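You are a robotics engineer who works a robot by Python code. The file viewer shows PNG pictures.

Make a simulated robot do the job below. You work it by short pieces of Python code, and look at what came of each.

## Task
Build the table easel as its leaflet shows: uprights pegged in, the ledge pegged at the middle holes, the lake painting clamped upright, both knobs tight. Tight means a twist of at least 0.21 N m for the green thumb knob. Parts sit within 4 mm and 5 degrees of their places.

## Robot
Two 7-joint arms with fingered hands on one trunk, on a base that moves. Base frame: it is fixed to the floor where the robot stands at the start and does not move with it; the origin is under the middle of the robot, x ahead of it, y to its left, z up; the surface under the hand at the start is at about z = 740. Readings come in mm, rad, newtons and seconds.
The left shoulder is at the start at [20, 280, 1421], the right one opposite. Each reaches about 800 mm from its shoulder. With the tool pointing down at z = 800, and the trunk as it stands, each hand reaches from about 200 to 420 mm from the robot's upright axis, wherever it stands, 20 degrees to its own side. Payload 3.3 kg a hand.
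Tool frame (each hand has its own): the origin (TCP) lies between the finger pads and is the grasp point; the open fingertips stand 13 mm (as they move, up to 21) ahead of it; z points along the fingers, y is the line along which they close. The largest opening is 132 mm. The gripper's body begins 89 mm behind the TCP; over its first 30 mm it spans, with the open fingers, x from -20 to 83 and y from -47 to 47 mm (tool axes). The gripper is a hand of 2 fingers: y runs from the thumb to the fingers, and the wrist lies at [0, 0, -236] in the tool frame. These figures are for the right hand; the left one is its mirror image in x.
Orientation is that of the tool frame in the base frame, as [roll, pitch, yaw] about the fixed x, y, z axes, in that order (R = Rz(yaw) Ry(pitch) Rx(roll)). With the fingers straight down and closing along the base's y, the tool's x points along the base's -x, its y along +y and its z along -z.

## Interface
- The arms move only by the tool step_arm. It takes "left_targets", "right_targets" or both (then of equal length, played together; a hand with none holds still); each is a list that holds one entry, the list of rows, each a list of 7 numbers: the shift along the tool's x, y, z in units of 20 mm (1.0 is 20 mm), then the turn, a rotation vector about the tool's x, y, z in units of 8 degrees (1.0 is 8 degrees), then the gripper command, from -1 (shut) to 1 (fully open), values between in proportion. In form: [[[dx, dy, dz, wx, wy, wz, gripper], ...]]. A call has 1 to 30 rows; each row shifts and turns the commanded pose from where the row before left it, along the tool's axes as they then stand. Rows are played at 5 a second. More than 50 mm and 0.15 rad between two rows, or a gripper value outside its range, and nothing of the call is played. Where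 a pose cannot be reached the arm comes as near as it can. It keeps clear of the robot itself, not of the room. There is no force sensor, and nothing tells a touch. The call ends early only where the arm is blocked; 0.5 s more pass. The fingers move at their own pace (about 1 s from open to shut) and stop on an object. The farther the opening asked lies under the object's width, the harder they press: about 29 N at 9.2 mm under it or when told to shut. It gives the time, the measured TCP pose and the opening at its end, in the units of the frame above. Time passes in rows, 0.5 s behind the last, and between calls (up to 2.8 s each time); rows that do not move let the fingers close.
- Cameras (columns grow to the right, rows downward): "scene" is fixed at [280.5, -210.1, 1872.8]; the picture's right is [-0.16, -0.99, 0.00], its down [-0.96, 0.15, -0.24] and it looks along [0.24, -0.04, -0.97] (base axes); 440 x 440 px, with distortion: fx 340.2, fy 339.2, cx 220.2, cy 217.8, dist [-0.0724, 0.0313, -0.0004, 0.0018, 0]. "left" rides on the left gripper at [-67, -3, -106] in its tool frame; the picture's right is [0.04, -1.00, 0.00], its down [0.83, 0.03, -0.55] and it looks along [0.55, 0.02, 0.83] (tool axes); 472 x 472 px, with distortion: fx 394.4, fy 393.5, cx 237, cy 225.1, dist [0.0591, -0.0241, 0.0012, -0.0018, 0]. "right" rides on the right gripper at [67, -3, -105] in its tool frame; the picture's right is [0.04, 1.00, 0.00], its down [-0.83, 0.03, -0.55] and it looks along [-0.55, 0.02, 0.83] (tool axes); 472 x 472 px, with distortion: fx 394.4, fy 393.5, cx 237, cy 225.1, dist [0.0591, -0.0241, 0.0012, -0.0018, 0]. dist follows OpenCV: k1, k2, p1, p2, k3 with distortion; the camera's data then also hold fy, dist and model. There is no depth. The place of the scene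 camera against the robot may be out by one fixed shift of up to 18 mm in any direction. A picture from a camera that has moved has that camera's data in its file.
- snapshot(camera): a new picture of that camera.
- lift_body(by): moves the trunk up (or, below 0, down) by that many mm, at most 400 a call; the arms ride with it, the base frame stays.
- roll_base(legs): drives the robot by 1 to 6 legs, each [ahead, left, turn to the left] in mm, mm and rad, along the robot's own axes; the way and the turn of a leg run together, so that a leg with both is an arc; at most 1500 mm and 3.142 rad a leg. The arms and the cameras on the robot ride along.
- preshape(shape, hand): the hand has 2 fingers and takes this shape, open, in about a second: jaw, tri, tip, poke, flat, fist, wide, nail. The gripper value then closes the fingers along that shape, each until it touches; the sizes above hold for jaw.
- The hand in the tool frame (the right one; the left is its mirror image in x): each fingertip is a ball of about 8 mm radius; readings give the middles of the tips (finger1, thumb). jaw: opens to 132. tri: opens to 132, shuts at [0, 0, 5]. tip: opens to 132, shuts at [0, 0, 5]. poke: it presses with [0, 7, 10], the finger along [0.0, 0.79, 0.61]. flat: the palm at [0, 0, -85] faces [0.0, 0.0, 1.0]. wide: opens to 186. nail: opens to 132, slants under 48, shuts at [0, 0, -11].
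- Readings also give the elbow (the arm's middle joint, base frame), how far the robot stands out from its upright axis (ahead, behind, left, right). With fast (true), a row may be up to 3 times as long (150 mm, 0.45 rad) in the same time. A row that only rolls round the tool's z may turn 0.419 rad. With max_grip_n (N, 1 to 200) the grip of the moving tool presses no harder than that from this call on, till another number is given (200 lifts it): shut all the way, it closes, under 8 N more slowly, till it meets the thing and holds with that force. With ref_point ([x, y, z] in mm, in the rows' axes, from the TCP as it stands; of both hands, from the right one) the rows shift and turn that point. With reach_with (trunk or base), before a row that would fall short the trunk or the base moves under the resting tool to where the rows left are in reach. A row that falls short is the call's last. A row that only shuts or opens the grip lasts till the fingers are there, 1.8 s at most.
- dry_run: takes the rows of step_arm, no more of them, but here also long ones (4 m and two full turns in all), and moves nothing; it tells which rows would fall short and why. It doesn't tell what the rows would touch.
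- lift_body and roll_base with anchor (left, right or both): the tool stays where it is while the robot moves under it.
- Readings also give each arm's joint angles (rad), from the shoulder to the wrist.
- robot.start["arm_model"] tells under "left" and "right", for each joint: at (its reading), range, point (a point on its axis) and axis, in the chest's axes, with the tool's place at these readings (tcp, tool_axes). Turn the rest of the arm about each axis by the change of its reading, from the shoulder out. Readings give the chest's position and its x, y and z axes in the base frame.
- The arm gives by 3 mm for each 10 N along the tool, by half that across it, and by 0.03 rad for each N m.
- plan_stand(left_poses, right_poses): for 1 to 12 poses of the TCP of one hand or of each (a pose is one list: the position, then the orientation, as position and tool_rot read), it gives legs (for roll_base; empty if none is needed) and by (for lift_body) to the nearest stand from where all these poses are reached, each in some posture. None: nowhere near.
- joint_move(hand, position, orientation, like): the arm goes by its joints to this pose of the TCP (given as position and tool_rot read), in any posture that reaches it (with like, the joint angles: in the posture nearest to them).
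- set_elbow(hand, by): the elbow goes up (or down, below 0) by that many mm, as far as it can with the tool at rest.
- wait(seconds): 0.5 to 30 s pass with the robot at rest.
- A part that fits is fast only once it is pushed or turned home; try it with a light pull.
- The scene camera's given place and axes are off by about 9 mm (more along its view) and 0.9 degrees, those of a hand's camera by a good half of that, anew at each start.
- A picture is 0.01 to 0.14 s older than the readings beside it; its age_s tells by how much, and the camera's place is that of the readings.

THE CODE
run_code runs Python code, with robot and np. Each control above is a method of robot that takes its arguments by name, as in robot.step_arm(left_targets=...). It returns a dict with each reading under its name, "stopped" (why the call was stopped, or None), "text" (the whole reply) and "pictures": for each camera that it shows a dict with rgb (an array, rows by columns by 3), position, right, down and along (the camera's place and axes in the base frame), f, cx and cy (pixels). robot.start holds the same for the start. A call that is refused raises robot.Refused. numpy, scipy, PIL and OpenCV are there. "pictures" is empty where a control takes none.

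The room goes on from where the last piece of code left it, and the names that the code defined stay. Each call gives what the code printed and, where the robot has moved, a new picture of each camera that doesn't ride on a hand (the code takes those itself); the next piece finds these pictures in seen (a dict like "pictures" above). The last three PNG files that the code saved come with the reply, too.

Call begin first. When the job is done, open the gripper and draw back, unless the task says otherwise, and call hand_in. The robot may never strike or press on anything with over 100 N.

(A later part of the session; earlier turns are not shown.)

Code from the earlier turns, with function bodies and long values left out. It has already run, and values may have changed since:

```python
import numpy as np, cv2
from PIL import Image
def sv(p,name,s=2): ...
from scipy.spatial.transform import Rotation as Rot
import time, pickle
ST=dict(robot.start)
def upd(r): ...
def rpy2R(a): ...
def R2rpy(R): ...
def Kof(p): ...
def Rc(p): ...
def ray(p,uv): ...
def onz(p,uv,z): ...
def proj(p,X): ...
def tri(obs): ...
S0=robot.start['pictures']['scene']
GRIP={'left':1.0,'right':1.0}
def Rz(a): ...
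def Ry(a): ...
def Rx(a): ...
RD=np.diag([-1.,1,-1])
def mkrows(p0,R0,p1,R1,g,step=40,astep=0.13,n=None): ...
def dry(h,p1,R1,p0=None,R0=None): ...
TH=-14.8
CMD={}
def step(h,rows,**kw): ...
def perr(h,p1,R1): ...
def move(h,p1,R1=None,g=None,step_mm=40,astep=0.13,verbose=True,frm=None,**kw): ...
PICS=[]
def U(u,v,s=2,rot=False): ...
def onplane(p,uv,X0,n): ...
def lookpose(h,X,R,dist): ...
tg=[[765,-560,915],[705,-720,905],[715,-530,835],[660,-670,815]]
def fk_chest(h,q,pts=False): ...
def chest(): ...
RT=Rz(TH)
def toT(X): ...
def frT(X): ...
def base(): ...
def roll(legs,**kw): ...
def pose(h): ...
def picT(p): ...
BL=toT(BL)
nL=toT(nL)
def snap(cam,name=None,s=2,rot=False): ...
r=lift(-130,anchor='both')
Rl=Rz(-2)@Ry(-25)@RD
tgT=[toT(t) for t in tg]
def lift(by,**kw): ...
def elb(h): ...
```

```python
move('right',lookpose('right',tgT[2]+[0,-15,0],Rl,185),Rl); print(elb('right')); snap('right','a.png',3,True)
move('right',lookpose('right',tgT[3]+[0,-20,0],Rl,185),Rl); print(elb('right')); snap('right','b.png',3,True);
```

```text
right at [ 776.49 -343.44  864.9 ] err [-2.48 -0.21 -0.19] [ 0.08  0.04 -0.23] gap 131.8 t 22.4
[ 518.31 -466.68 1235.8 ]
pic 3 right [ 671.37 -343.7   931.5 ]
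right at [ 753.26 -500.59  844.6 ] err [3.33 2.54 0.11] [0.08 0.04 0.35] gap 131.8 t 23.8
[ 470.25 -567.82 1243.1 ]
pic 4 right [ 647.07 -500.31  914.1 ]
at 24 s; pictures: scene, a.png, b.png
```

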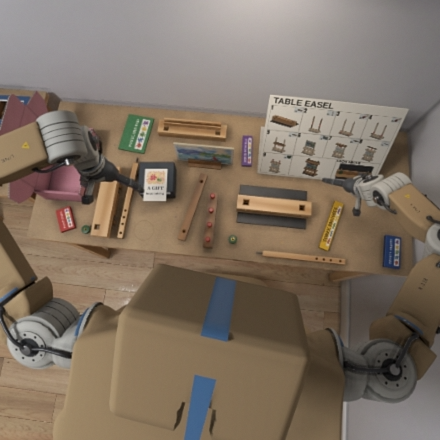

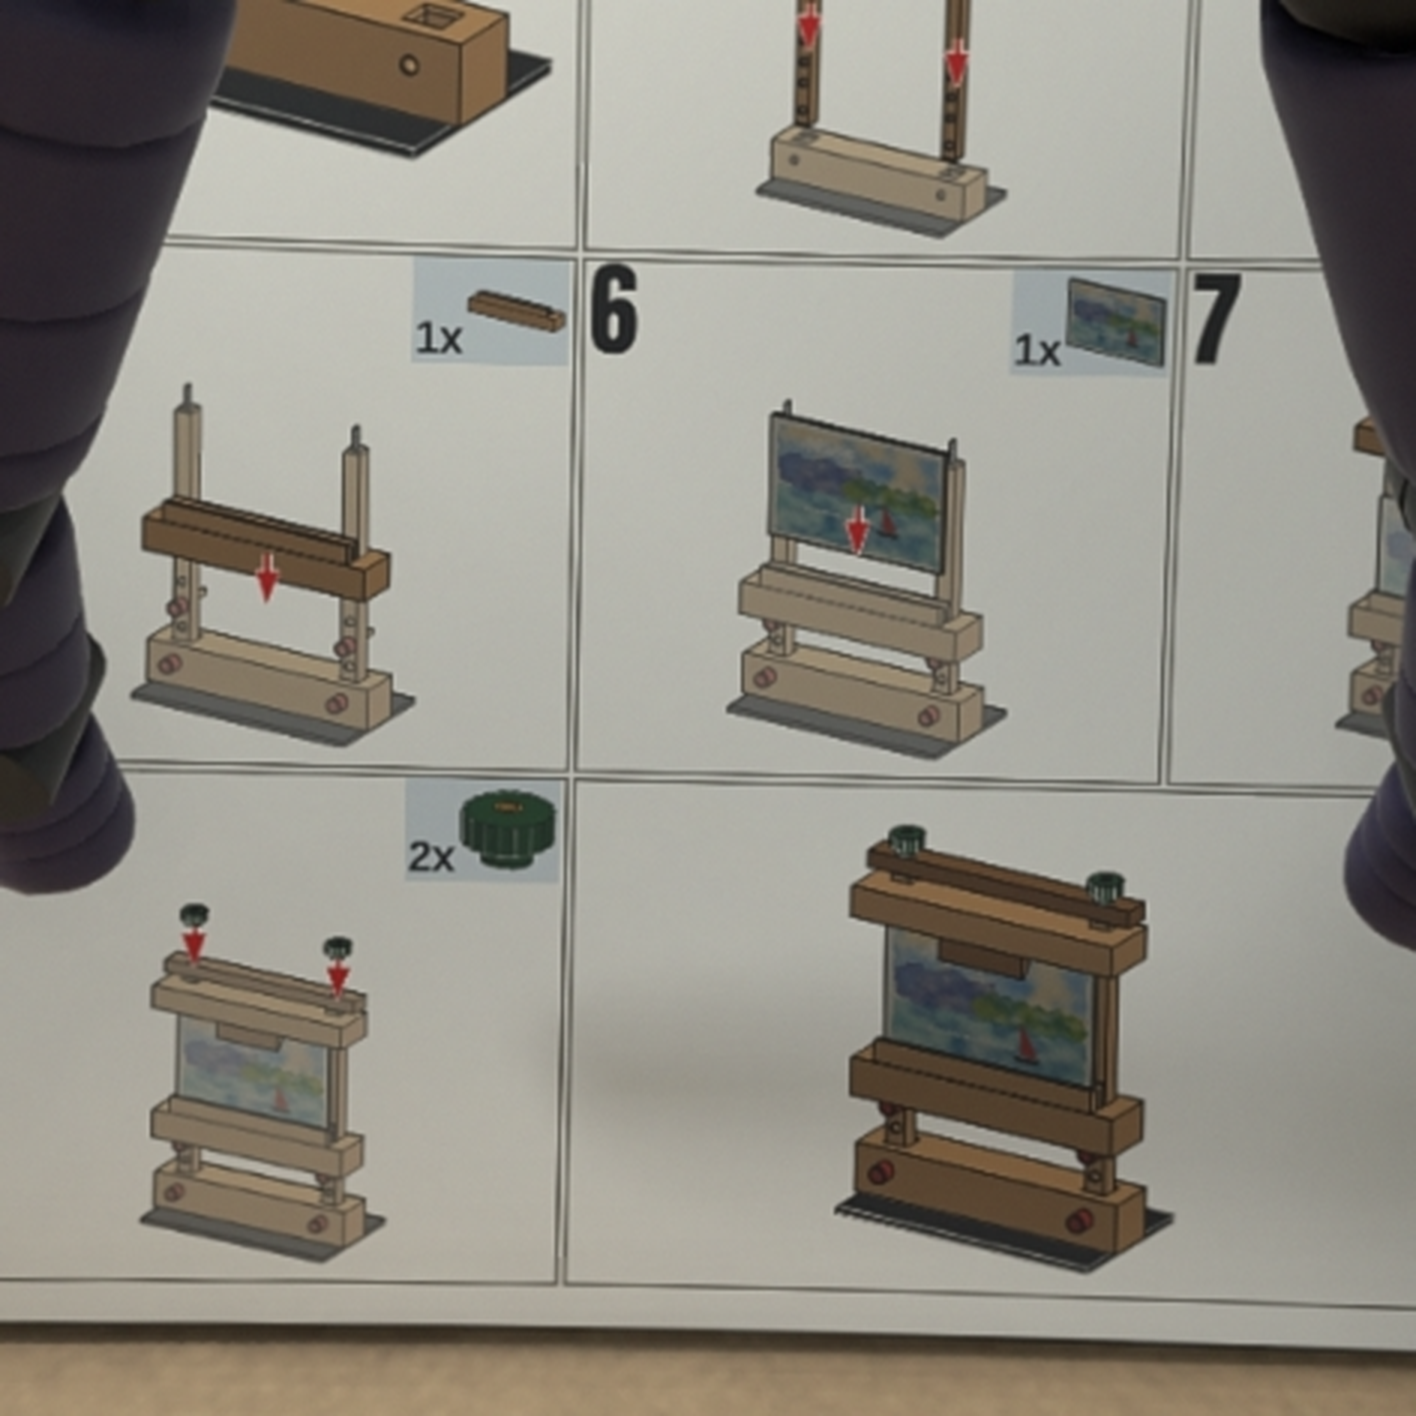

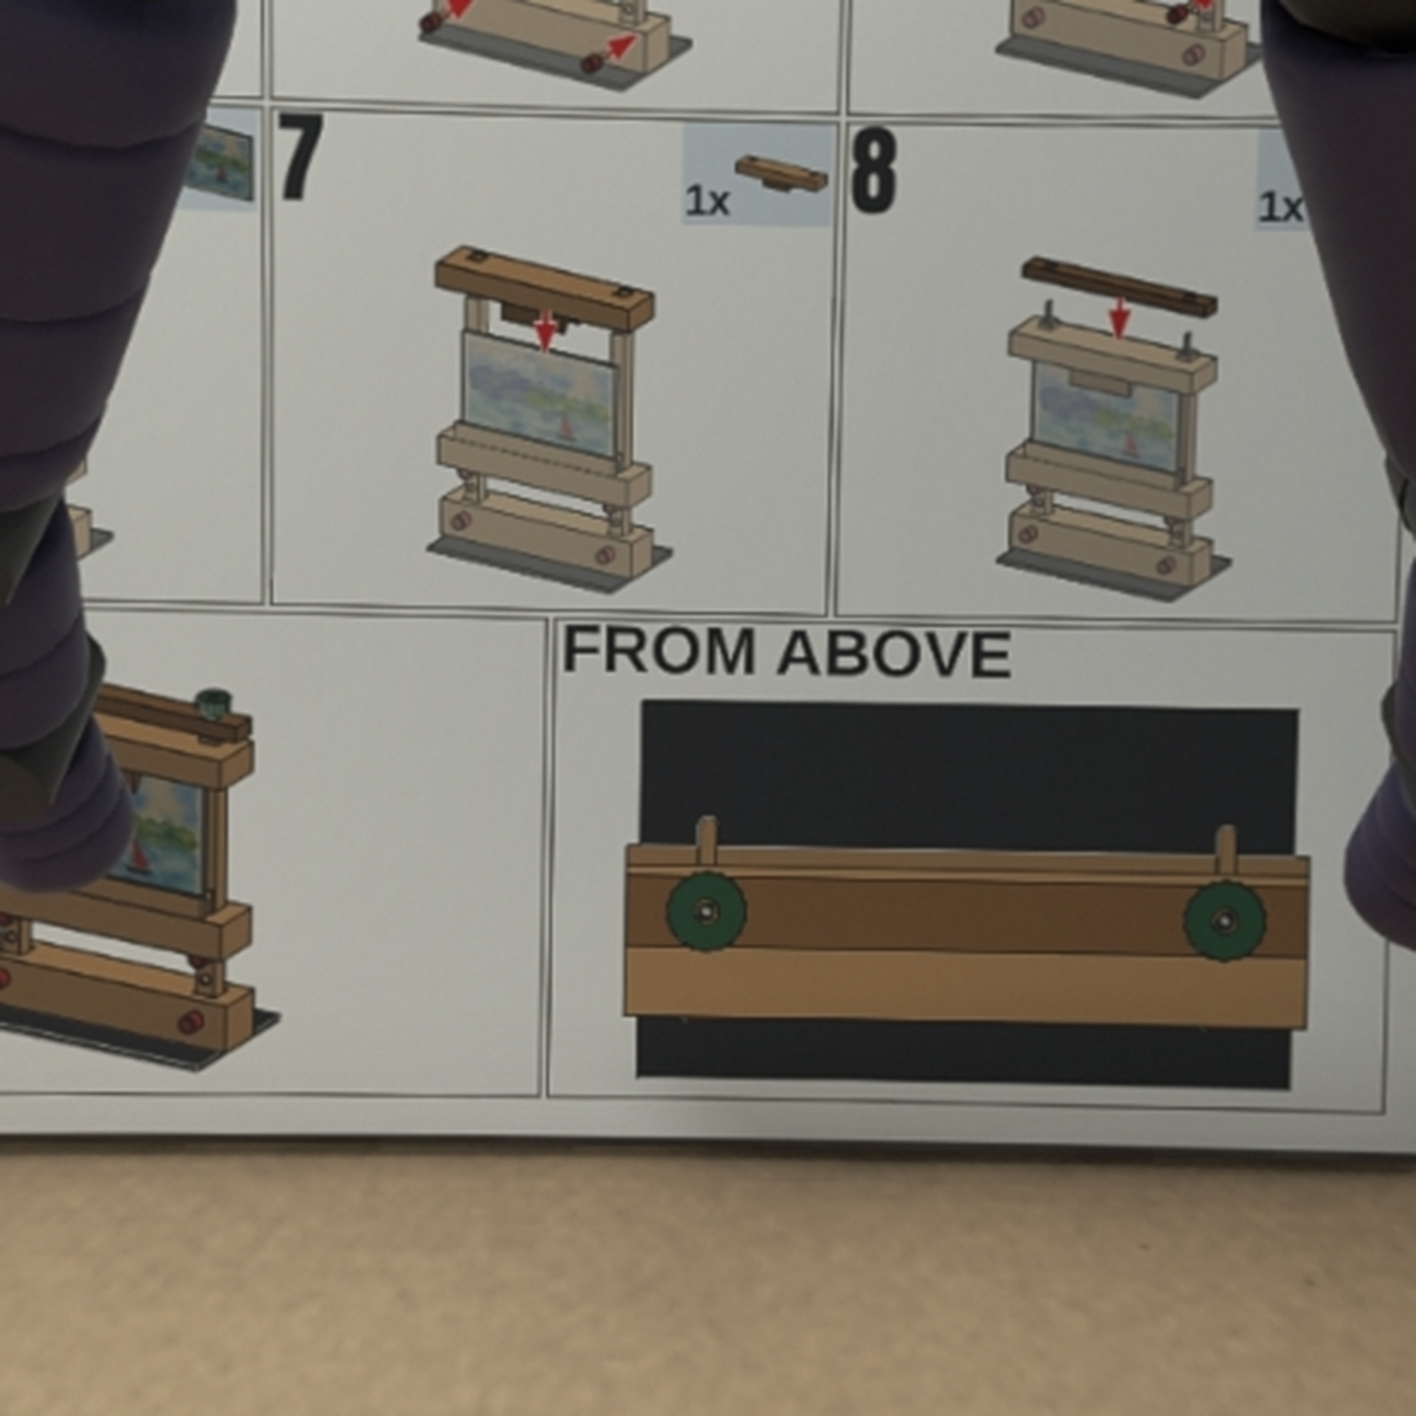

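```python
move('right',[640,-400,960],RD)
for i in range(3):
    step('right',[[0,0,0,0,0,0,1.0]]); print(pose('right')[0],perr('right',*CMD['right']),ST['chest position'])
for i in range(2):
    upd(robot.wait(seconds=1)); print('w',pose('right')[0],perr('right',*CMD['right']),ST['chest position'])
for i in range(4):
    step('right',[[0.1,0,0,0,0,0,1.0]]); print(pose('right')[0],perr('right',*CMD['right']),ST['chest position'])
for i in range(4):
    step('right',[[-0.1,0,0,0,0,0,1.0]]); print(pose('right')[0],perr('right',*CMD['right']),ST['chest position'])
for i in range(3):
    p=snap('right'); print(p['tcp'][0], (p['position']-p['tcp'][0])@p['tcp'][1], p['tcp'][1].T@Rc(p))
```

```text
right at [ 639.64 -398.22  960.4 ] err [ 0.36 -1.78 -0.4 ] [0.21 0.06 0.02] gap 131.8 t 25.3
[ 639.77 -398.7   960.6 ] (array([ 0.23, -1.3 , -0.6 ]), array([ 0.03, -0.17,  0.07])) [191.1, -167.9, 1296.0]
[ 639.72 -398.51  960.8 ] (array([ 0.28, -1.49, -0.8 ]), array([ 0.03, -0.17,  0.07])) [191.1, -167.6, 1296.1]
[ 639.82 -398.48  960.8 ] (array([ 0.18, -1.52, -0.8 ]), array([ 0.03, -0.17,  0.07])) [191.1, -167.7, 1296.1]
w [ 639.82 -398.48  960.8 ] (array([ 0.18, -1.52, -0.8 ]), array([ 0.03, -0.17,  0.07])) [191.1, -167.7, 1296.1]
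w [ 639.82 -398.48  960.8 ] (array([ 0.18, -1.52, -0.8 ]), array([ 0.03, -0.17,  0.07])) [191.1, -167.7, 1296.1]
[ 638.81 -397.4   960.1 ] (array([ 1.19, -2.6 , -0.1 ]), array([ 0.03, -0.17,  0.07])) [191.1, -167.7, 1296.1]
[ 636.78 -398.35  959.4 ] (array([ 3.22, -1.65,  0.6 ]), array([ 0.03, -0.17,  0.07])) [191.1, -167.7, 1296.1]
[ 634.74 -399.62  960.  ] (array([ 5.26, -0.38,  0.  ]), array([ 0.03, -0.17,  0.07])) [191.1, -167.7, 1296.1]
[ 633.05 -398.72  960.2 ] (array([ 6.95, -1.28, -0.2 ]), array([ 0.03, -0.17,  0.07])) [191.1, -167.7, 1296.1]
[ 634.87 -398.55  959.4 ] (array([ 5.13, -1.45,  0.6 ]), array([ 0.03, -0.17,  0.07])) [191.1, -167.7, 1296.1]
[ 636.61 -398.09  960.2 ] (array([ 3.39, -1.91, -0.2 ]), array([ 0.03, -0.17,  0.07])) [191.2, -167.7, 1296.1]
[ 639.74 -398.19  960.5 ] (array([ 0.26, -1.81, -0.5 ]), array([ 0.03, -0.17,  0.07])) [191.2, -167.7, 1296.1]
[ 640.64 -398.47  959.6 ] (array([-0.64, -1.53,  0.4 ]), array([ 0.03, -0.17,  0.07])) [191.1, -167.7, 1296.1]
pic 5 right [ 574.47 -401.68 1064.8 ]
[ 640.64 -398.47  959.6 ] [  66.49   -3.36 -105.  ] [[ 0.04 -0.83 -0.55]
 [ 1.    0.04  0.02]
 [ 0.   -0.55  0.83]]
pic 6 right [ 574.47 -401.68 1064.8 ]
[ 640.64 -398.47  959.6 ] [  66.49   -3.36 -105.  ] [[ 0.04 -0.83 -0.55]
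 [ 1.    0.04  0.02]
 [ 0.   -0.55  0.83]]
pic 7 right [ 574.47 -401.68 1064.8 ]
[ 640.64 -398.47  959.6 ] [  66.49   -3.36 -105.  ] [[ 0.04 -0.83 -0.55]
 [ 1.    0.04  0.02]
 [ 0.   -0.55  0.83]]
at 33 s; pictures: scene
```

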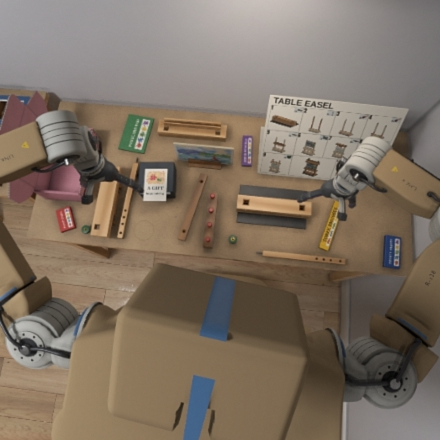

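```python
def sync(h): CMD[h]=pose(h)
def move(h,p1,R1=None,g=None,step_mm=40,astep=0.13,verbose=True,gain=0.35,settle=0,**kw):
    p0,R0=CMD[h]
    if R1 is None: R1=R0
    if g is not None: GRIP[h]=g
    p1=np.array(p1,float)
    rows=mkrows(p0,R0,p1,R1,GRIP[h],step_mm,astep)+[[0,0,0,0,0,0,float(GRIP[h])]]*settle
    bad=False
    for i in range(0,len(rows),30):
        r=step(h,rows[i:i+30],**kw)
        if r['stopped']: bad=True;break
    e,a=perr(h,p1,R1)
    if bad or 'short' in r['text']:
        print(r['text']); sync(h)
    else:
        CMD[h]=(p1-gain*e,Rot.from_rotvec(-gain*np.radians(a)).as_matrix()@R1)
    if verbose: print(h,'at',pose(h)[0],'err',e,a,'gap',ST[h+'_finger_gap'],'elb',elb(h).round(0),'t',ST['time'])
    return r
def drypath(h,wps):
    p0,R0=CMD[h]; rows=[]
    for p1,R1 in wps:
        rows+=mkrows(p0,R0,p1,R1,GRIP[h],400,1.0); p0,R0=np.array(p1,float),R1
    return robot.dry_run(**{h+'_targets':[rows]})['text']
sync('left');sync('right')
C=np.array([590,-260,740.])
views=[]
for yaw,tilt,d in [(0,0,260),(0,-18,310),(-40,0,260),(-75,5,260),(-40,22,250),(0,25,250),(45,22,250),(45,-15,300),(90,0,260),(90,22,250),(130,5,260)]:
    R=Rz(yaw)@Ry(tilt)@RD; P=lookpose('right',C,R,d); views.append((P,R)); print(yaw,tilt,P,'wrist',P-236*R[:,2])
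print(drypath('right',views))
```

```text
0 0 [ 513.41 -262.22  851.69] wrist [ 513.41 -262.22 1087.69]
0 -18 [ 443.51 -263.23  853.65] wrist [ 370.58 -263.23 1078.1 ]
-40 0 [ 529.9  -212.47  851.69] wrist [ 529.9  -212.47 1087.69]
-75 5 [ 570.63 -196.28  857.94] wrist [ 575.95 -216.15 1093.04]
-40 22 [ 567.88 -244.08  862.45] wrist [ 635.61 -300.91 1081.27]
0 25 [ 569.27 -262.02  863.71] wrist [ 669.01 -262.02 1077.6 ]
45 22 [ 572.21 -280.64  862.45] wrist [ 634.73 -218.13 1081.27]
45 -15 [ 498.2  -356.08  854.55] wrist [ 455.01 -399.27 1082.5 ]
90 0 [ 592.22 -336.59  851.69] wrist [ 592.22 -336.59 1087.69]
90 22 [ 592.02 -287.17  862.45] wrist [ 592.02 -198.77 1081.27]
130 5 [ 634.49 -309.56  857.94] wrist [ 621.27 -293.81 1093.04]
every row is in reach
right fingertips at the last pose, as now bent (base frame): [[468.0, -493.0, 853.0], [602.0, -430.0, 853.0]]
at 33 s; pictures: scene
```

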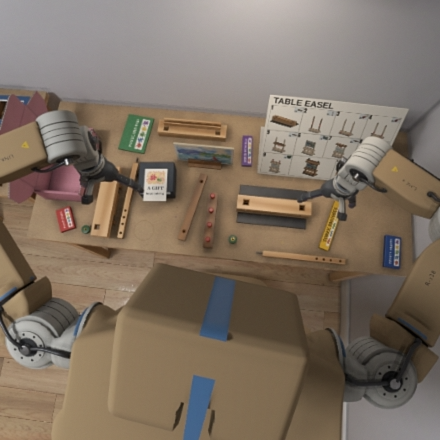

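```python
R=Rz(15)@Ry(-12)@RD; views[1]=(lookpose('right',C+[20,0,0],R,290),R)
CAL={'right':[],'left':[]}
for P,R in views:
    move('right',P,R,settle=2); CAL['right'].append(snap('right'))
def sheet(ps,name,cols=4,rot=False,s=1):
    ims=[p['rgb'][::-1,::-1] if rot else p['rgb'] for p in ps]
    while len(ims)%cols: ims.append(np.zeros_like(ims[0]))
    A=np.vstack([np.hstack(ims[i:i+cols]) for i in range(0,len(ims),cols)])
    Image.fromarray(A).resize((int(A.shape[1]*s),int(A.shape[0]*s)),Image.LANCZOS).save(name)
sheet(CAL['right'],'a.png')
```

```text
right at [ 513.29 -261.35  852.4 ] err [ 0.12 -0.87 -0.71] [-0.15  0.06 -0.04] gap 131.8 elb [ 520. -447. 1240.] t 34.6
pic 8 right [ 445.44 -266.45  958.3 ]
right at [ 496.03 -294.67  855.9 ] err [-0.77  1.   -1.56] [ 0.14  0.25 -0.19] gap 131.8 elb [ 510. -486. 1236.] t 35.7
pic 9 right [ 411.1  -321.24  944.5 ]
right at [ 530.73 -211.86  849.8 ] err [-0.82 -0.61  1.89] [-0.07 -0.31  0.01] gap 131.8 elb [ 523. -400. 1230.] t 38.4
pic 10 right [ 478.72 -172.02  956.  ]
right at [ 570.98 -196.67  857.9 ] err [-0.36  0.39  0.04] [-0.15  0.17 -0.02] gap 131.8 elb [ 523. -409. 1219.] t 40.1
pic 11 right [ 552.81 -143.55  968.5 ]
right at [ 567.69 -242.95  862.8 ] err [ 0.19 -1.14 -0.35] [-0.22  0.03 -0.2 ] gap 131.8 elb [ 517. -454. 1230.] t 41.8
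pic 12 right [ 548.25 -232.77  985.6 ]
right at [ 568.17 -260.82  862.4 ] err [ 1.1  -1.21  1.31] [0.24 0.08 0.13] gap 131.8 elb [ 529. -356. 1255.] t 44.1
pic 13 right [ 552.71 -263.76  985.9 ]
right at [ 572.61 -282.3   861.9 ] err [-0.39  1.65  0.55] [ 0.14 -0.19 -0.13] gap 131.8 elb [ 524. -324. 1264.] t 46.8
pic 14 right [ 558.25 -298.81  985.5 ]
right at [ 498.7  -356.44  852.6 ] err [-0.5   0.35  1.95] [ 0.06 -0.01 -0.31] gap 131.8 elb [ 453. -596. 1245.] t 49.2
pic 15 right [ 435.09 -423.4   936.9 ]
right at [ 592.94 -336.91  853.1 ] err [-0.71  0.33 -1.41] [-0.17 -0.09  0.22] gap 131.8 elb [ 518. -488. 1273.] t 52.1
pic 16 right [ 594.31 -403.99  957.6 ]
right at [ 590.82 -285.86  863.4 ] err [ 1.2  -1.31 -0.95] [ 0.   -0.08  0.14] gap 131.8 elb [ 523. -330. 1257.] t 53.4
pic 17 right [ 593.8  -309.28  985.3 ]
right at [ 635.02 -309.87  858.1 ] err [-0.53  0.3  -0.16] [-0.19  0.11 -0.25] gap 131.8 elb [ 531. -438. 1278.] t 55.1
pic 18 right [ 673.18 -351.71  968.7 ]
at 55 s; pictures: scene, a.png
```

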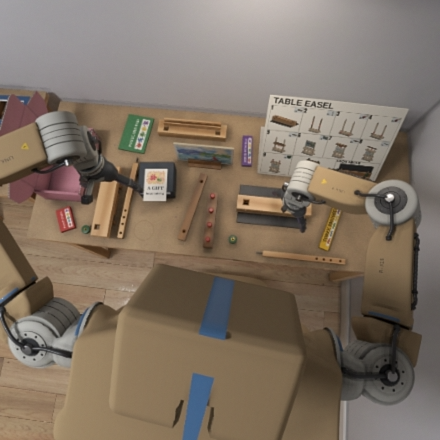

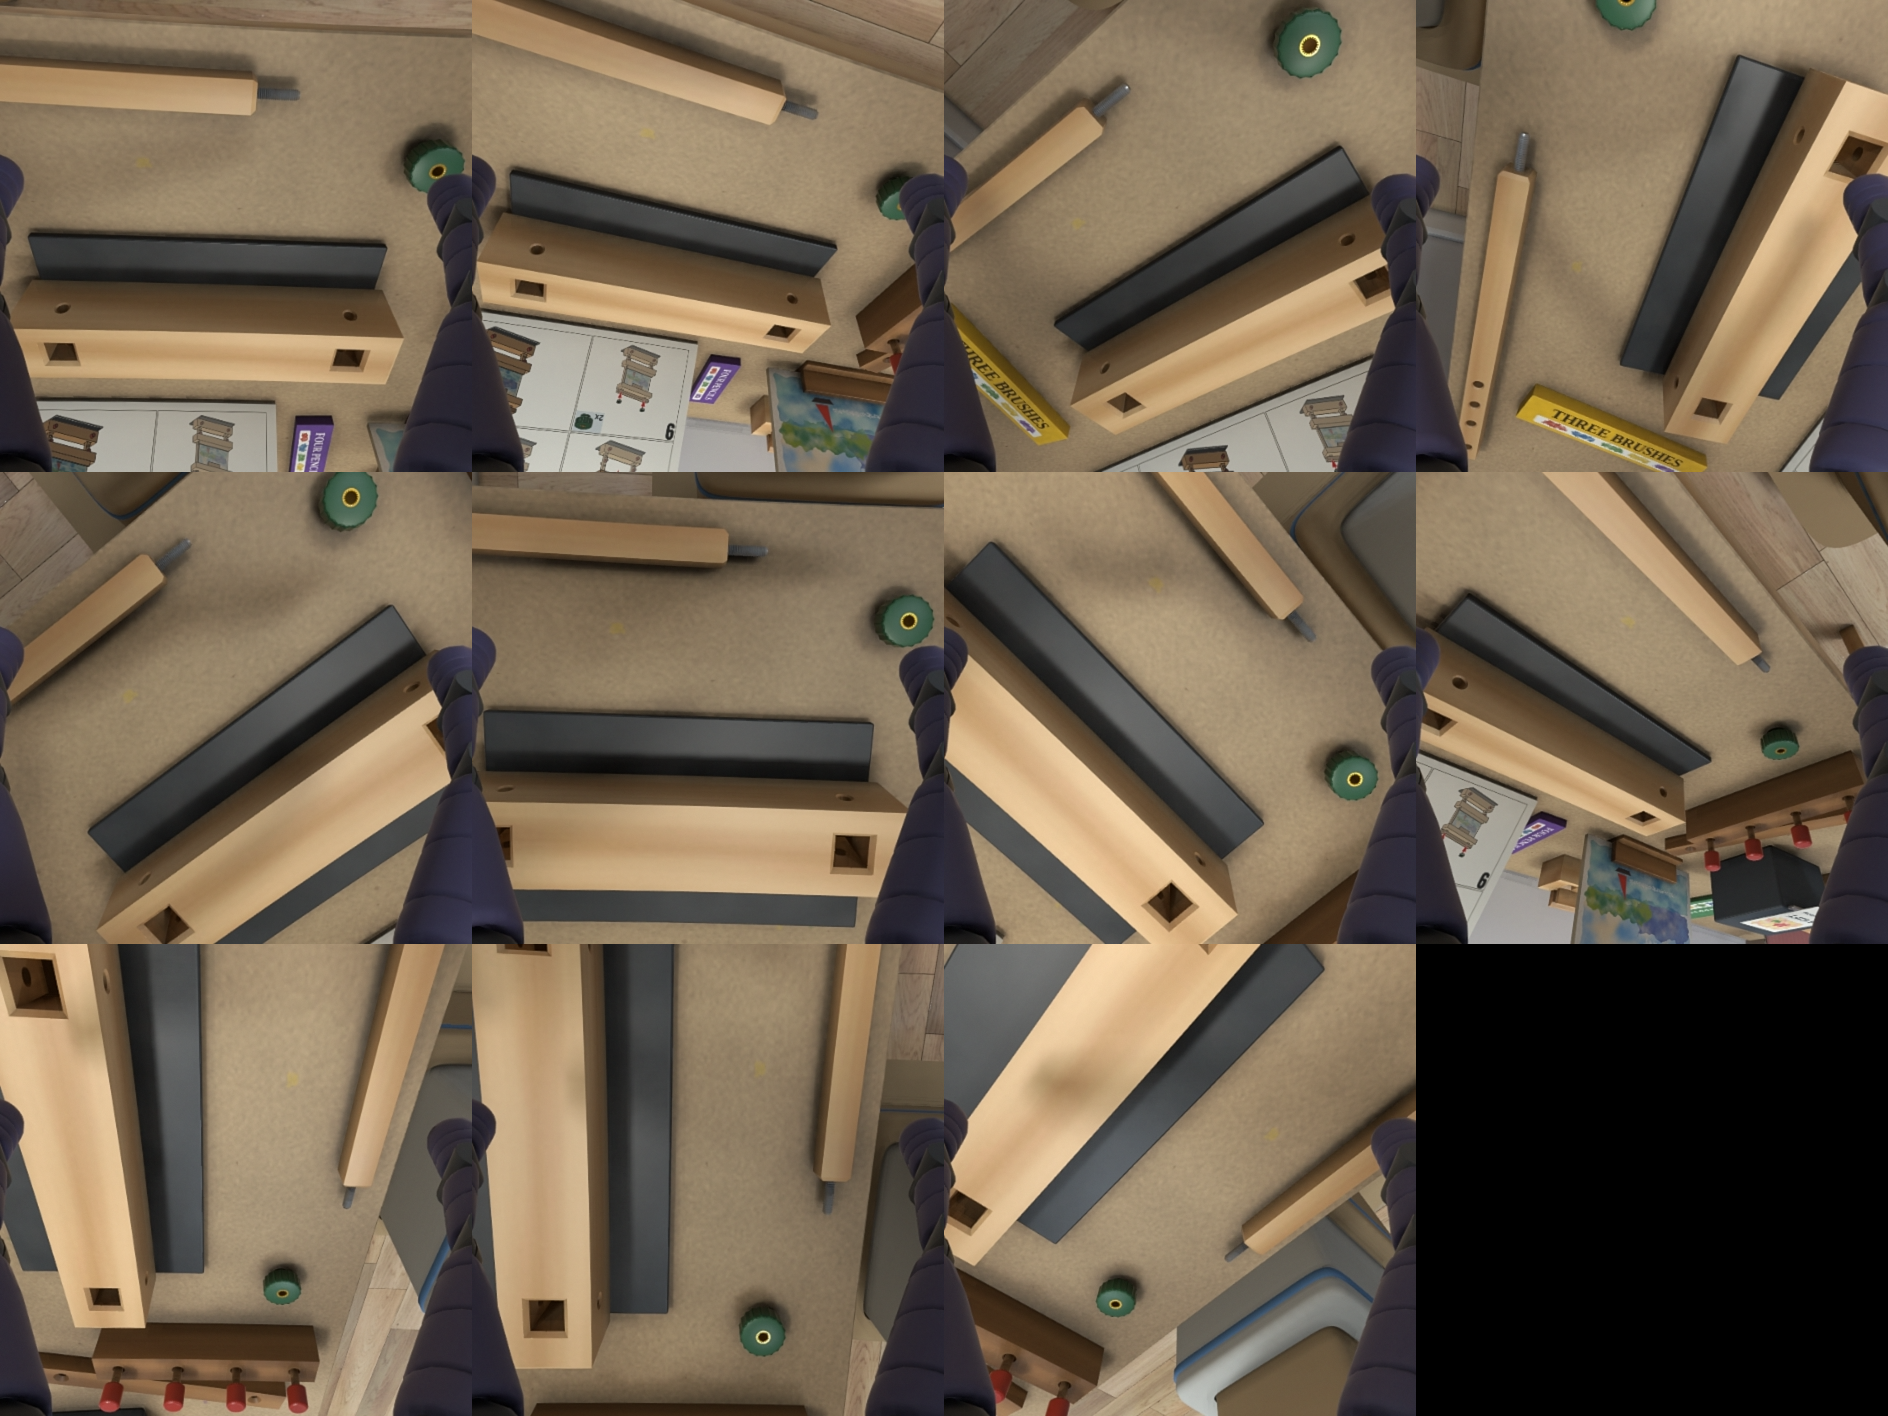

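```python
from scipy.optimize import least_squares
from scipy import ndimage as ndi
def gray(p): return p['rgb'].astype(np.float32).mean(2)
def ortho(p,z,x0,x1,y0,y1,res=0.5,img=None):
    xs=np.arange(x1,x0,-res); ys=np.arange(y1,y0,-res)
    X,Y=np.meshgrid(xs,ys,indexing='ij'); P=np.c_[X.ravel(),Y.ravel(),np.full(X.size,z)]
    uv=projf(p,P).reshape(len(xs),len(ys),2).astype(np.float32)
    return cv2.remap(p['rgb'] if img is None else img,uv[...,0],uv[...,1],cv2.INTER_CUBIC,borderValue=0),xs,ys
def projc(p,Xc):
    z=np.maximum(Xc[:,2],1e-3); x=Xc[:,0]/z;y=Xc[:,1]/z; r2=np.minimum(x*x+y*y,1.5); k1,k2,p1,p2,k3=p['dist']
    f=1+k1*r2+k2*r2*r2
    return np.c_[p['f']*(x*f+2*p1*x*y+p2*(r2+2*x*x))+p['cx'],p['fy']*(y*f+p1*(r2+2*y*y)+2*p2*x*y)+p['cy']]
def projf(p,X): return projc(p,(np.atleast_2d(X)-p['position'])@Rc(p))
proj=projf
ims=[ortho(p,740,470,640,-420,-110)[0] for p in CAL['right']]
ims.append(ims[0]*0)
Image.fromarray(np.vstack([np.hstack(ims[i:i+3]) for i in range(0,12,3)])).save('a.png')
```

```text
at 55 s; pictures: a.png
```

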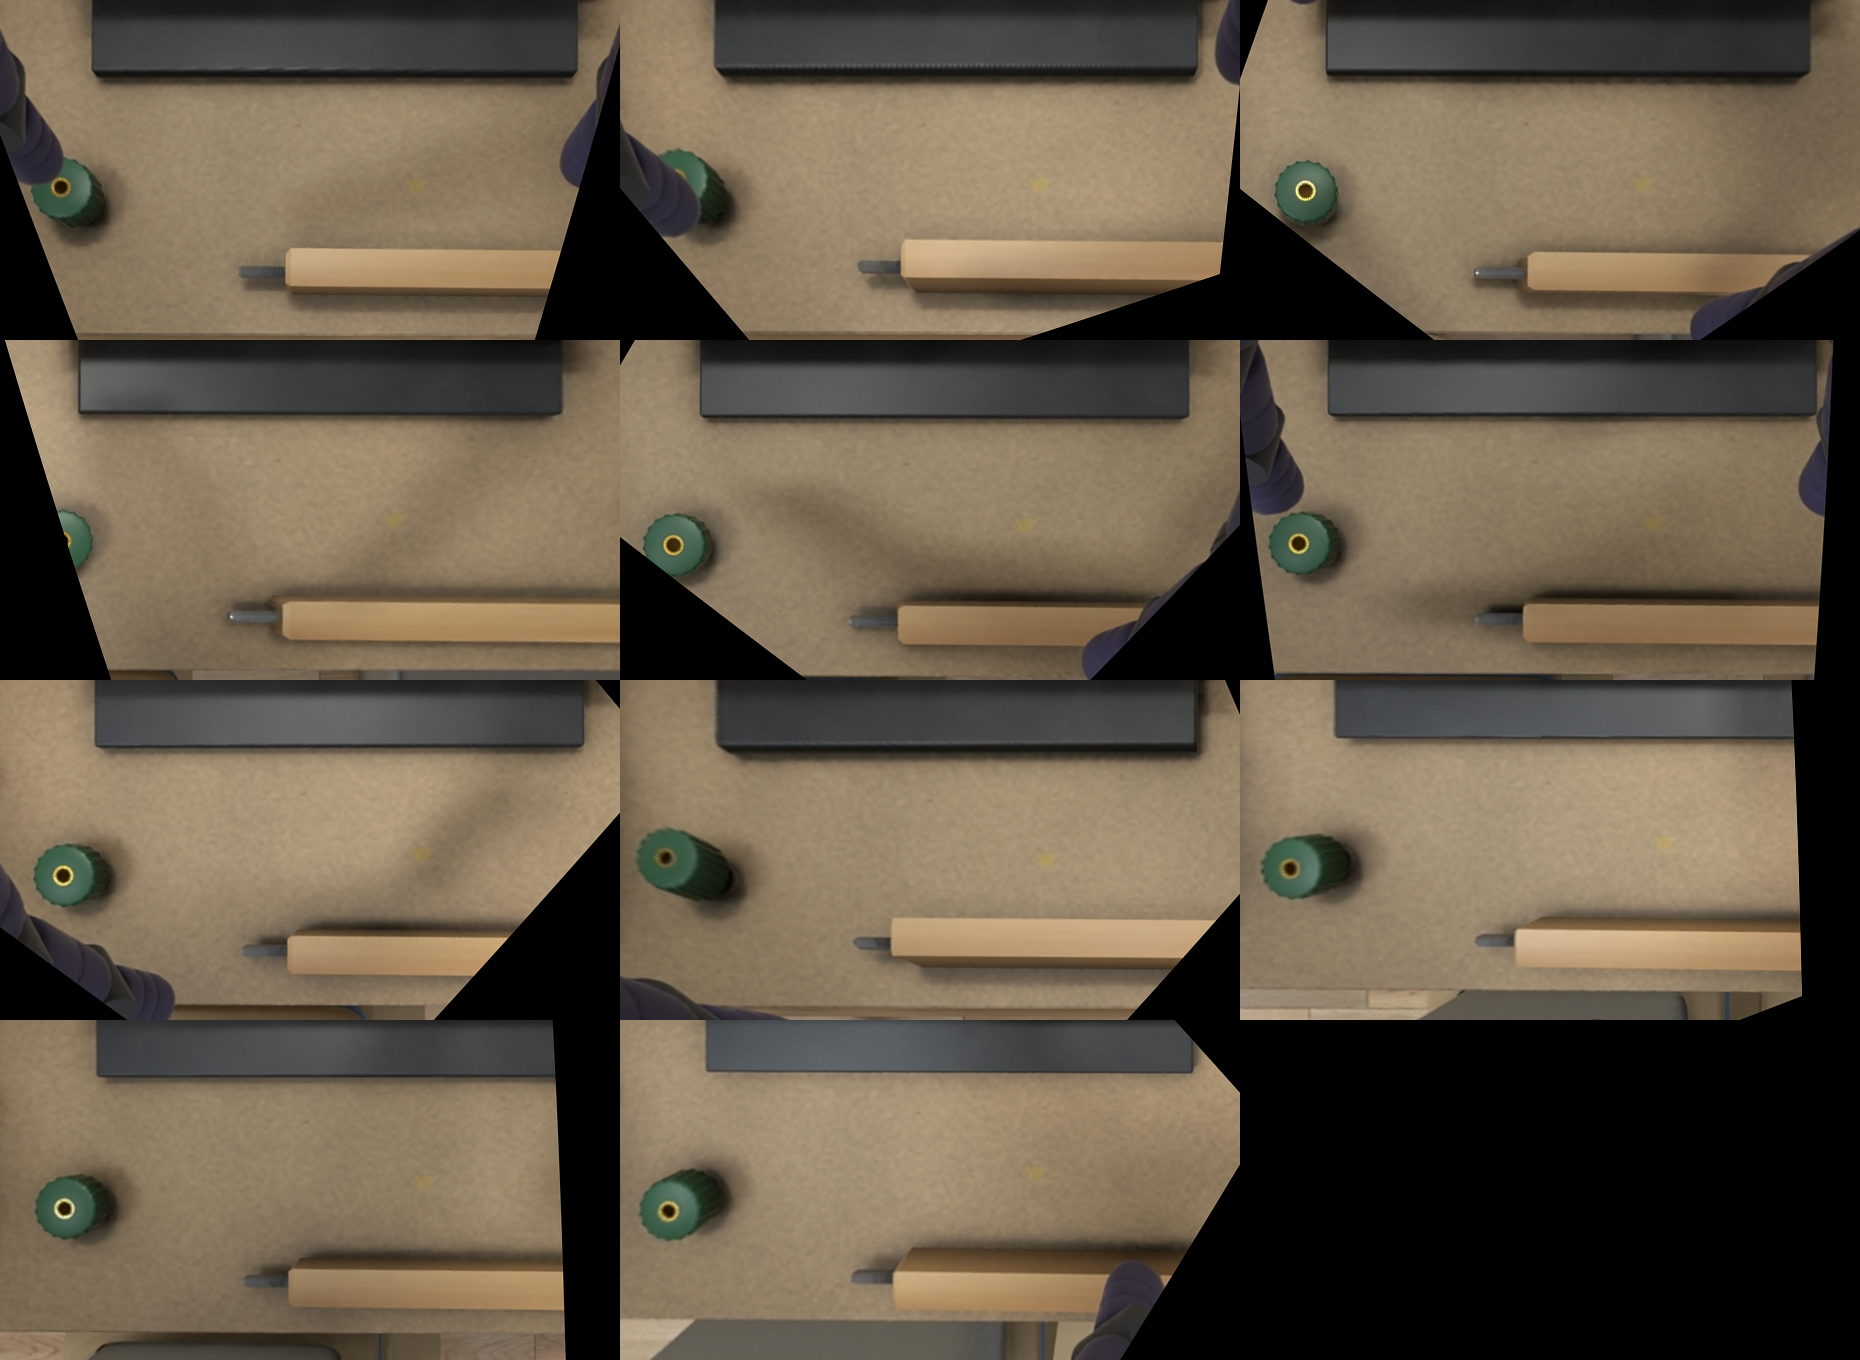

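```python
def hp(im):
    g=im.astype(np.float32).mean(2); l=np.log(g+5)
    return cv2.GaussianBlur(l,(0,0),1.2)-cv2.GaussianBlur(l,(0,0),6)
def tablemask(im):
    f=im.astype(np.float32)+1; r,g,b=f[...,0],f[...,1],f[...,2]
    m=(r>70)&(r/g>1.05)&(r/g<1.22)&(g/b>1.12)&(g/b<1.5)
    h=np.abs(hp(im))<0.06
    return ndi.minimum_filter((m&h).astype(np.uint8),7)>0
def matchplane(ps,ref,z,box,half=24,srch=24,stepp=36,thr=0.45,masked=True):
    O=[ortho(p,z,*box) for p in ps]; xs,ys=O[0][1],O[0][2]
    H=[hp(o[0]) for o in O]; M=[tablemask(o[0]) if masked else ndi.minimum_filter((o[0].sum(2)>0).astype(np.uint8),7)>0 for o in O]
    tracks=[]
    for i in range(half+srch,len(xs)-half-srch,stepp):
        for j in range(half+srch,len(ys)-half-srch,stepp):
            if M[ref][i-half:i+half+1,j-half:j+half+1].mean()<0.99: continue
            T=H[ref][i-half:i+half+1,j-half:j+half+1]; tr=[(ps[ref],projf(ps[ref],[xs[i],ys[j],z])[0])]
            for k,p in enumerate(ps):
                if k==ref: continue
                W=H[k][i-half-srch:i+half+srch+1,j-half-srch:j+half+srch+1]
                c=cv2.matchTemplate(W,T,cv2.TM_CCOEFF_NORMED); a,b=np.unravel_index(c.argmax(),c.shape)
                if c[a,b]<thr or min(a,b)==0 or max(a,b)==2*srch: continue
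                ii,jj=i+a-srch,j+b-srch
                if M[k][ii-half:ii+half+1,jj-half:jj+half+1].mean()<0.95: continue
                da=0.5*(c[a-1,b]-c[a+1,b])/(c[a-1,b]-2*c[a,b]+c[a+1,b]); db=0.5*(c[a,b-1]-c[a,b+1])/(c[a,b-1]-2*c[a,b]+c[a,b+1])
                tr.append((p,projf(p,[xs[0]-0.5*(ii+da),ys[0]-0.5*(jj+db),z])[0]))
            if len(tr)>=3: tracks.append(dict(X=np.array([xs[i],ys[j],z]),obs=tr,plane=True))
    return tracks
TR=matchplane(CAL['right'],0,740,(450,640,-440,-110),half=20,stepp=24)
TR+=matchplane(CAL['right'],9,740,(450,640,-440,-110),half=20,stepp=40)
print(len(TR),[len(t['obs']) for t in TR])
import collections
print(collections.Counter(p['id'] for t in TR for p,_ in t['obs']))
```

```text
99 [10, 10, 10, 10, 10, 10, 10, 10, 10, 10, 9, 9, 9, 9, 9, 8, 10, 10, 10, 10, 10, 10, 10, 10, 10, 10, 10, 10, 10, 10, 8, 10, 10, 10, 10, 10, 10, 10, 10, 10, 10, 10, 10, 10, 10, 8, 10, 10, 10, 10, 10, 10, 10, 10, 10, 10, 10, 10, 10, 7, 10, 10, 10, 9, 7, 9, 10, 4, 5, 6, 9, 6, 8, 6, 10, 10, 10, 10, 10, 10, 10, 10, 10, 9, 10, 10, 10, 10, 10, 10, 10, 10, 10, 10, 10, 7, 8, 10, 3]
Counter({13: 95, 15: 95, 9: 94, 14: 94, 8: 93, 12: 93, 10: 92, 17: 90, 16: 89, 11: 69, 18: 28})
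at 55 s; pictures: none, as the robot has not moved
```

```python
from scipy.sparse import lil_matrix
HE={}
def nominalHE(p):
    t,R=p['tcp']; return R.T@(p['position']-t), R.T@Rc(p)
HE0={'right':nominalHE(PICS[8])}
for p in PICS[:5]:
    if p['id']==0: p['tcp']=(toT(p['tcp'][0]),RT.T@p['tcp'][1])
    p['cam']='right'
def rv(v): return Rot.from_rotvec(v).as_matrix()
def BA(tracks,sp=0.6,sr=0.003,spx=0.3,verbose=True):
    pics={p['id']:p for t in tracks for p,_ in t['obs']}; ids=sorted(pics); ix={k:i for i,k in enumerate(ids)}
    hs=sorted({p['cam'] for p in pics.values()}); nh=len(hs); n=len(ids); m=len(tracks)
    ob=[(ix[p['id']],k,uv) for k,t in enumerate(tracks) for p,uv in t['obs']]
    oi=np.array([o[0] for o in ob]);ok=np.array([o[1] for o in ob]);ouv=np.array([o[2] for o in ob])
    pl=np.array([t.get('plane',False) for t in tracks])
    x0=np.r_[np.zeros(6*nh+6*n),740,np.concatenate([t['X'] for t in tracks])]; o1=6*nh;o2=o1+6*n
    def cam(x,i):
        p=pics[ids[i]];h=hs.index(p['cam']);t,R=p['tcp'];d=x[o1+6*i:o1+6*i+6];e=x[6*h:6*h+6]
        t=t+d[:3];R=rv(d[3:]/1000)@R; c,Rh=HE0[p['cam']]
        return t+R@(c+e[:3]),R@rv(e[3:]/1000)@Rh
    def f(x):
        X=x[o2+1:].reshape(-1,3); r=np.zeros((len(ob),2))
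        for i in range(n):
            c,R=cam(x,i); s=oi==i; r[s]=(projc(pics[ids[i]],(X[ok[s]]-c)@R)-ouv[s])/spx
        r=r/(1+(r**2).sum(1,keepdims=True)/4)**0.25
        d=x[o1:o2].reshape(-1,6)/np.r_[[sp]*3,[sr*1000]*3]
        return np.r_[r.ravel(),d.ravel(),(X[:,2]-x[o2])*pl/0.05,x[:o1]/np.tile([8,8,8,20,20,20],nh)]
    x=x0.copy()
    for it in range(12):
        r=f(x); J=np.zeros((len(r),len(x)))
        for j in range(o2+1):
            y=x.copy();y[j]+=1e-3;J[:,j]=(f(y)-r)/1e-3
        for a in range(3):
            y=x.copy();y[o2+1+a::3]+=1e-3;d=(f(y)-r)/1e-3
            rows=np.arange(2*len(ob));J[rows,o2+1+3*np.repeat(ok,2)+a]=d[rows]
            rows=2*len(ob)+6*n+np.arange(m);J[rows,o2+1+3*np.arange(m)+a]=d[rows]
        A=J.T@J; dx=-np.linalg.solve(A+1e-6*np.eye(len(x)),J.T@r); x=x+dx
        if np.abs(dx).max()<1e-2: break
    sd=np.sqrt(np.diag(np.linalg.inv(A+1e-6*np.eye(len(x))))); r=f(x)
    print('it',it,'rms px',np.sqrt(np.mean(r[:2*len(ob)]**2))*spx,'table z',x[o2],sd[o2])
    for k,h in enumerate(hs):
        e=x[6*k:6*k+6]; print(h,e,'sd',sd[6*k:6*k+6]); HE[h]=(HE0[h][0]+e[:3],rv(e[3:]/1000)@HE0[h][1])
    if verbose: print(np.c_[ids,x[o1:o2].reshape(-1,6)])
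    for i in range(n): pics[ids[i]]['ba']=cam(x,i)
    for k,t in enumerate(tracks): t['Xba']=x[o2+1+3*k:o2+4+3*k]
    return x
t0=time.time(); x=BA(TR); print(time.time()-t0)
```

```text
it 11 rms px 1.7399463080092545 table z 741.0031166900918 0.9132769352451401
right [-1.26  1.    2.83  0.71 -6.76 -0.26] sd [2.18 0.91 3.8  2.24 2.03 5.81]
[[ 8.   -0.15 -0.27  1.2  -0.89 -1.38 -0.12]
 [ 9.   -0.07  0.52 -0.37  1.84 -0.44 -0.29]
 [10.    0.03  0.16  0.58 -0.76 -0.65 -0.22]
 [11.    0.3   0.53 -0.21  1.92 -0.9  -1.06]
 [12.   -0.03 -0.22 -0.09 -0.22  0.14  1.36]
 [13.   -0.03 -0.5  -1.18 -0.28  0.52  2.06]
 [14.    0.17 -0.12  0.76 -0.91 -0.41  0.33]
 [15.    0.19 -0.18  0.3   0.36 -1.23 -0.82]
 [16.   -0.17  0.21  0.14  0.78  0.82  0.46]
 [17.   -0.45 -0.31 -0.74 -0.8   1.26 -0.17]
 [18.    0.22  0.18 -0.39 -1.06 -1.5  -1.06]]
1.9062378406524658
at 55 s; pictures: none, as the robot has not moved
```

```python
def BA(tracks,sp=0.6,sr=0.003,spx=0.3,verbose=True,nit=25):
    pics={p['id']:p for t in tracks for p,_ in t['obs']}; ids=sorted(pics); ix={k:i for i,k in enumerate(ids)}
    hs=sorted({p['cam'] for p in pics.values()}); nh=len(hs); n=len(ids); m=len(tracks)
    ob=[(ix[p['id']],k,uv) for k,t in enumerate(tracks) for p,uv in t['obs']]
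    oi=np.array([o[0] for o in ob]);ok=np.array([o[1] for o in ob]);ouv=np.array([o[2] for o in ob])
    pl=np.array([t.get('plane',False) for t in tracks])
    x0=np.r_[np.zeros(6*nh+6*n),740,np.concatenate([t['X'] for t in tracks])]; o1=6*nh;o2=o1+6*n
    def cam(x,i):
        p=pics[ids[i]];h=hs.index(p['cam']);t,R=p['tcp'];d=x[o1+6*i:o1+6*i+6];e=x[6*h:6*h+6]
        t=t+d[:3];R=rv(d[3:]/1000)@R; c,Rh=HE0[p['cam']]
        return t+R@(c+e[:3]),R@rv(e[3:]/1000)@Rh
    W=np.ones((len(ob),1))
    def rep(x):
        X=x[o2+1:].reshape(-1,3); r=np.zeros((len(ob),2))
        for i in range(n):
            c,R=cam(x,i); s=oi==i; r[s]=(projc(pics[ids[i]],(X[ok[s]]-c)@R)-ouv[s])
        return r
    def f(x):
        X=x[o2+1:].reshape(-1,3); r=rep(x)*W/spx
        d=x[o1:o2].reshape(-1,6)/np.r_[[sp]*3,[sr*1000]*3]
        return np.r_[r.ravel(),d.ravel(),(X[:,2]-x[o2])*pl/0.05,x[:o1]/np.tile([8,8,8,20,20,20],nh)]
    x=x0.copy()
    for it in range(nit):
        sc=max(0.5,20*0.5**it); W=1/np.sqrt(1+(rep(x)**2).sum(1,keepdims=True)/sc**2)
        r=f(x); J=np.zeros((len(r),len(x)))
        for j in range(o2+1):
            y=x.copy();y[j]+=1e-3;J[:,j]=(f(y)-r)/1e-3
        for a in range(3):
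            y=x.copy();y[o2+1+a::3]+=1e-3;d=(f(y)-r)/1e-3
            rows=np.arange(2*len(ob));J[rows,o2+1+3*np.repeat(ok,2)+a]=d[rows]
            rows=2*len(ob)+6*n+np.arange(m);J[rows,o2+1+3*np.arange(m)+a]=d[rows]
        A=J.T@J; dx=-np.linalg.solve(A+1e-6*np.eye(len(x)),J.T@r); x=x+dx
        if it>7 and np.abs(dx).max()<2e-2: break
    sd=np.sqrt(np.diag(np.linalg.inv(A+1e-6*np.eye(len(x))))); e2=np.linalg.norm(rep(x),axis=1)
    print('it',it,'median px',np.median(e2),'outl',(e2>1.5).mean(),'table z',x[o2],sd[o2])
    for k,h in enumerate(hs):
        e=x[6*k:6*k+6]; print(h,e,'sd',sd[6*k:6*k+6]); HE[h]=(HE0[h][0]+e[:3],rv(e[3:]/1000)@HE0[h][1])
    if verbose: print(np.c_[ids,x[o1:o2].reshape(-1,6),[np.median(e2[oi==i]) for i in range(n)]])
    for i in range(n): pics[ids[i]]['ba']=cam(x,i)
    for k,t in enumerate(tracks): t['Xba']=x[o2+1+3*k:o2+4+3*k]
    return x
def setcam(p,c,R):
    p['position']=c;p['right'],p['down'],p['along']=R.T
def applyHE(p,ba=True):
    if p.get('cam') not in HE: return
    if ba and 'ba' in p: setcam(p,*p['ba'])
    else:
        t,R=p['tcp'];c,Rh=HE[p['cam']]; setcam(p,t+R@c,R@Rh)
x=BA(TR)
```

```text
it 8 median px 0.05135598123104214 outl 0.0 table z 741.0863257408249 0.8439532275867414
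right [-3.47  4.33 -6.79 -0.4  -6.71 -4.64] sd [1.75 0.52 3.06 1.17 1.11 3.71]
[[ 8.   -0.11 -0.55 -0.08 -0.68 -1.32 -0.82  0.05]
 [ 9.    0.09 -0.41 -0.54  0.01 -0.75 -1.25  0.05]
 [10.   -0.06  0.37  0.61  1.18 -0.59  0.65  0.05]
 [11.    0.66  0.57 -0.22  2.04 -1.08 -1.02  0.05]
 [12.   -0.05 -0.44 -0.13  0.62  0.47  1.47  0.05]
 [13.    0.14 -0.66  0.3  -1.47  0.51  1.66  0.05]
 [14.   -0.32  0.64  0.88 -0.86  0.2   1.52  0.06]
 [15.   -0.09  0.23  0.47  0.52 -0.94 -0.65  0.05]
 [16.   -0.33  0.3   0.01  0.9   1.25  0.32  0.05]
 [17.    0.14 -0.3  -0.57  0.89  0.55 -0.53  0.05]
 [18.   -0.08  0.25 -0.73 -0.62 -0.53 -0.75  0.04]]
at 55 s; pictures: none, as the robot has not moved
```

```python
views=[([560,-330,900],Rz(45)@RD),([540,-350,850],RD),([545,-170,850],RD),([570,-260,1000],RD),([480,-260,1000],RD),([530,-260,820],Ry(8)@RD),
       ([610,-260,900],Ry(42)@RD),([540,-200,860],Rx(-30)@RD),([540,-330,860],Rx(30)@RD)]
for P,R in views: print(np.array(P)-236*R[:,2])
print(drypath('right',views))
```

```text
[ 560. -330. 1136.]
[ 540. -350. 1086.]
[ 545. -170. 1086.]
[ 570. -260. 1236.]
[ 480. -260. 1236.]
[ 562.84 -260.   1053.7 ]
[ 767.91 -260.   1075.38]
[ 540.    -82.   1064.38]
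[ 540.   -448.   1064.38]
right hand would fall short: row 8, 9, 10 (row 8: joint 3 at its end (1 is at the shoulder); short by 44.0 mm and 0.227 rad; another posture of the arm reaches the last pose; with reach_with the robot looks for a place from which the rows are in reach)
right fingertips at the last pose, as now bent (base frame): [[454.0, -393.0, 893.0], [422.0, -517.0, 818.0]]
at 55 s; pictures: scene
```

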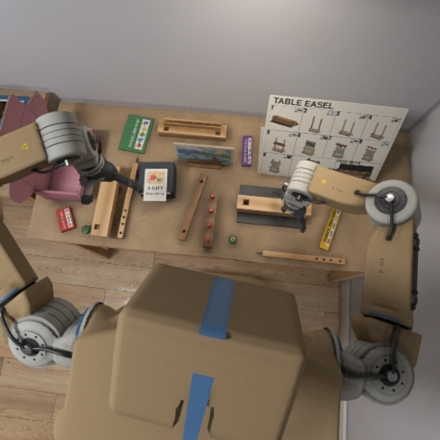

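```python
views=[([560,-330,900],Rz(45)@RD),([540,-350,850],RD),([545,-170,850],RD),([570,-260,1000],RD),([490,-260,990],RD),([530,-260,820],Ry(8)@RD),
       ([540,-210,865],Rx(-25)@RD),([540,-320,865],Rx(25)@RD)]
t=drypath('right',views); print(t)
if 'every row' in t:
    for P,R in views:
        move('right',P,R,settle=2); CAL['right'].append(snap('right'))
    for p in CAL['right']: applyHE(p)
    TR=matchplane(CAL['right'],5,741,(450,640,-440,-110),half=20,stepp=28,srch=14)
    print(collections.Counter(p['id'] for t in TR for p,_ in t['obs']))
    x=BA(TR,sp=0.5,sr=0.0015)
    sheet(CAL['right'][11:],'a.png',rot=True)
```

```text
right hand would fall short: row 8 (row 8: the arm would meet the robot's body; short by 16.0 mm and 0.105 rad; another posture of the arm reaches the last pose; with reach_with the robot looks for a place from which the rows are in reach)
right fingertips at the last pose, as now bent (base frame): [[458.0, -381.0, 892.0], [423.0, -510.0, 829.0]]
at 55 s; pictures: scene
```

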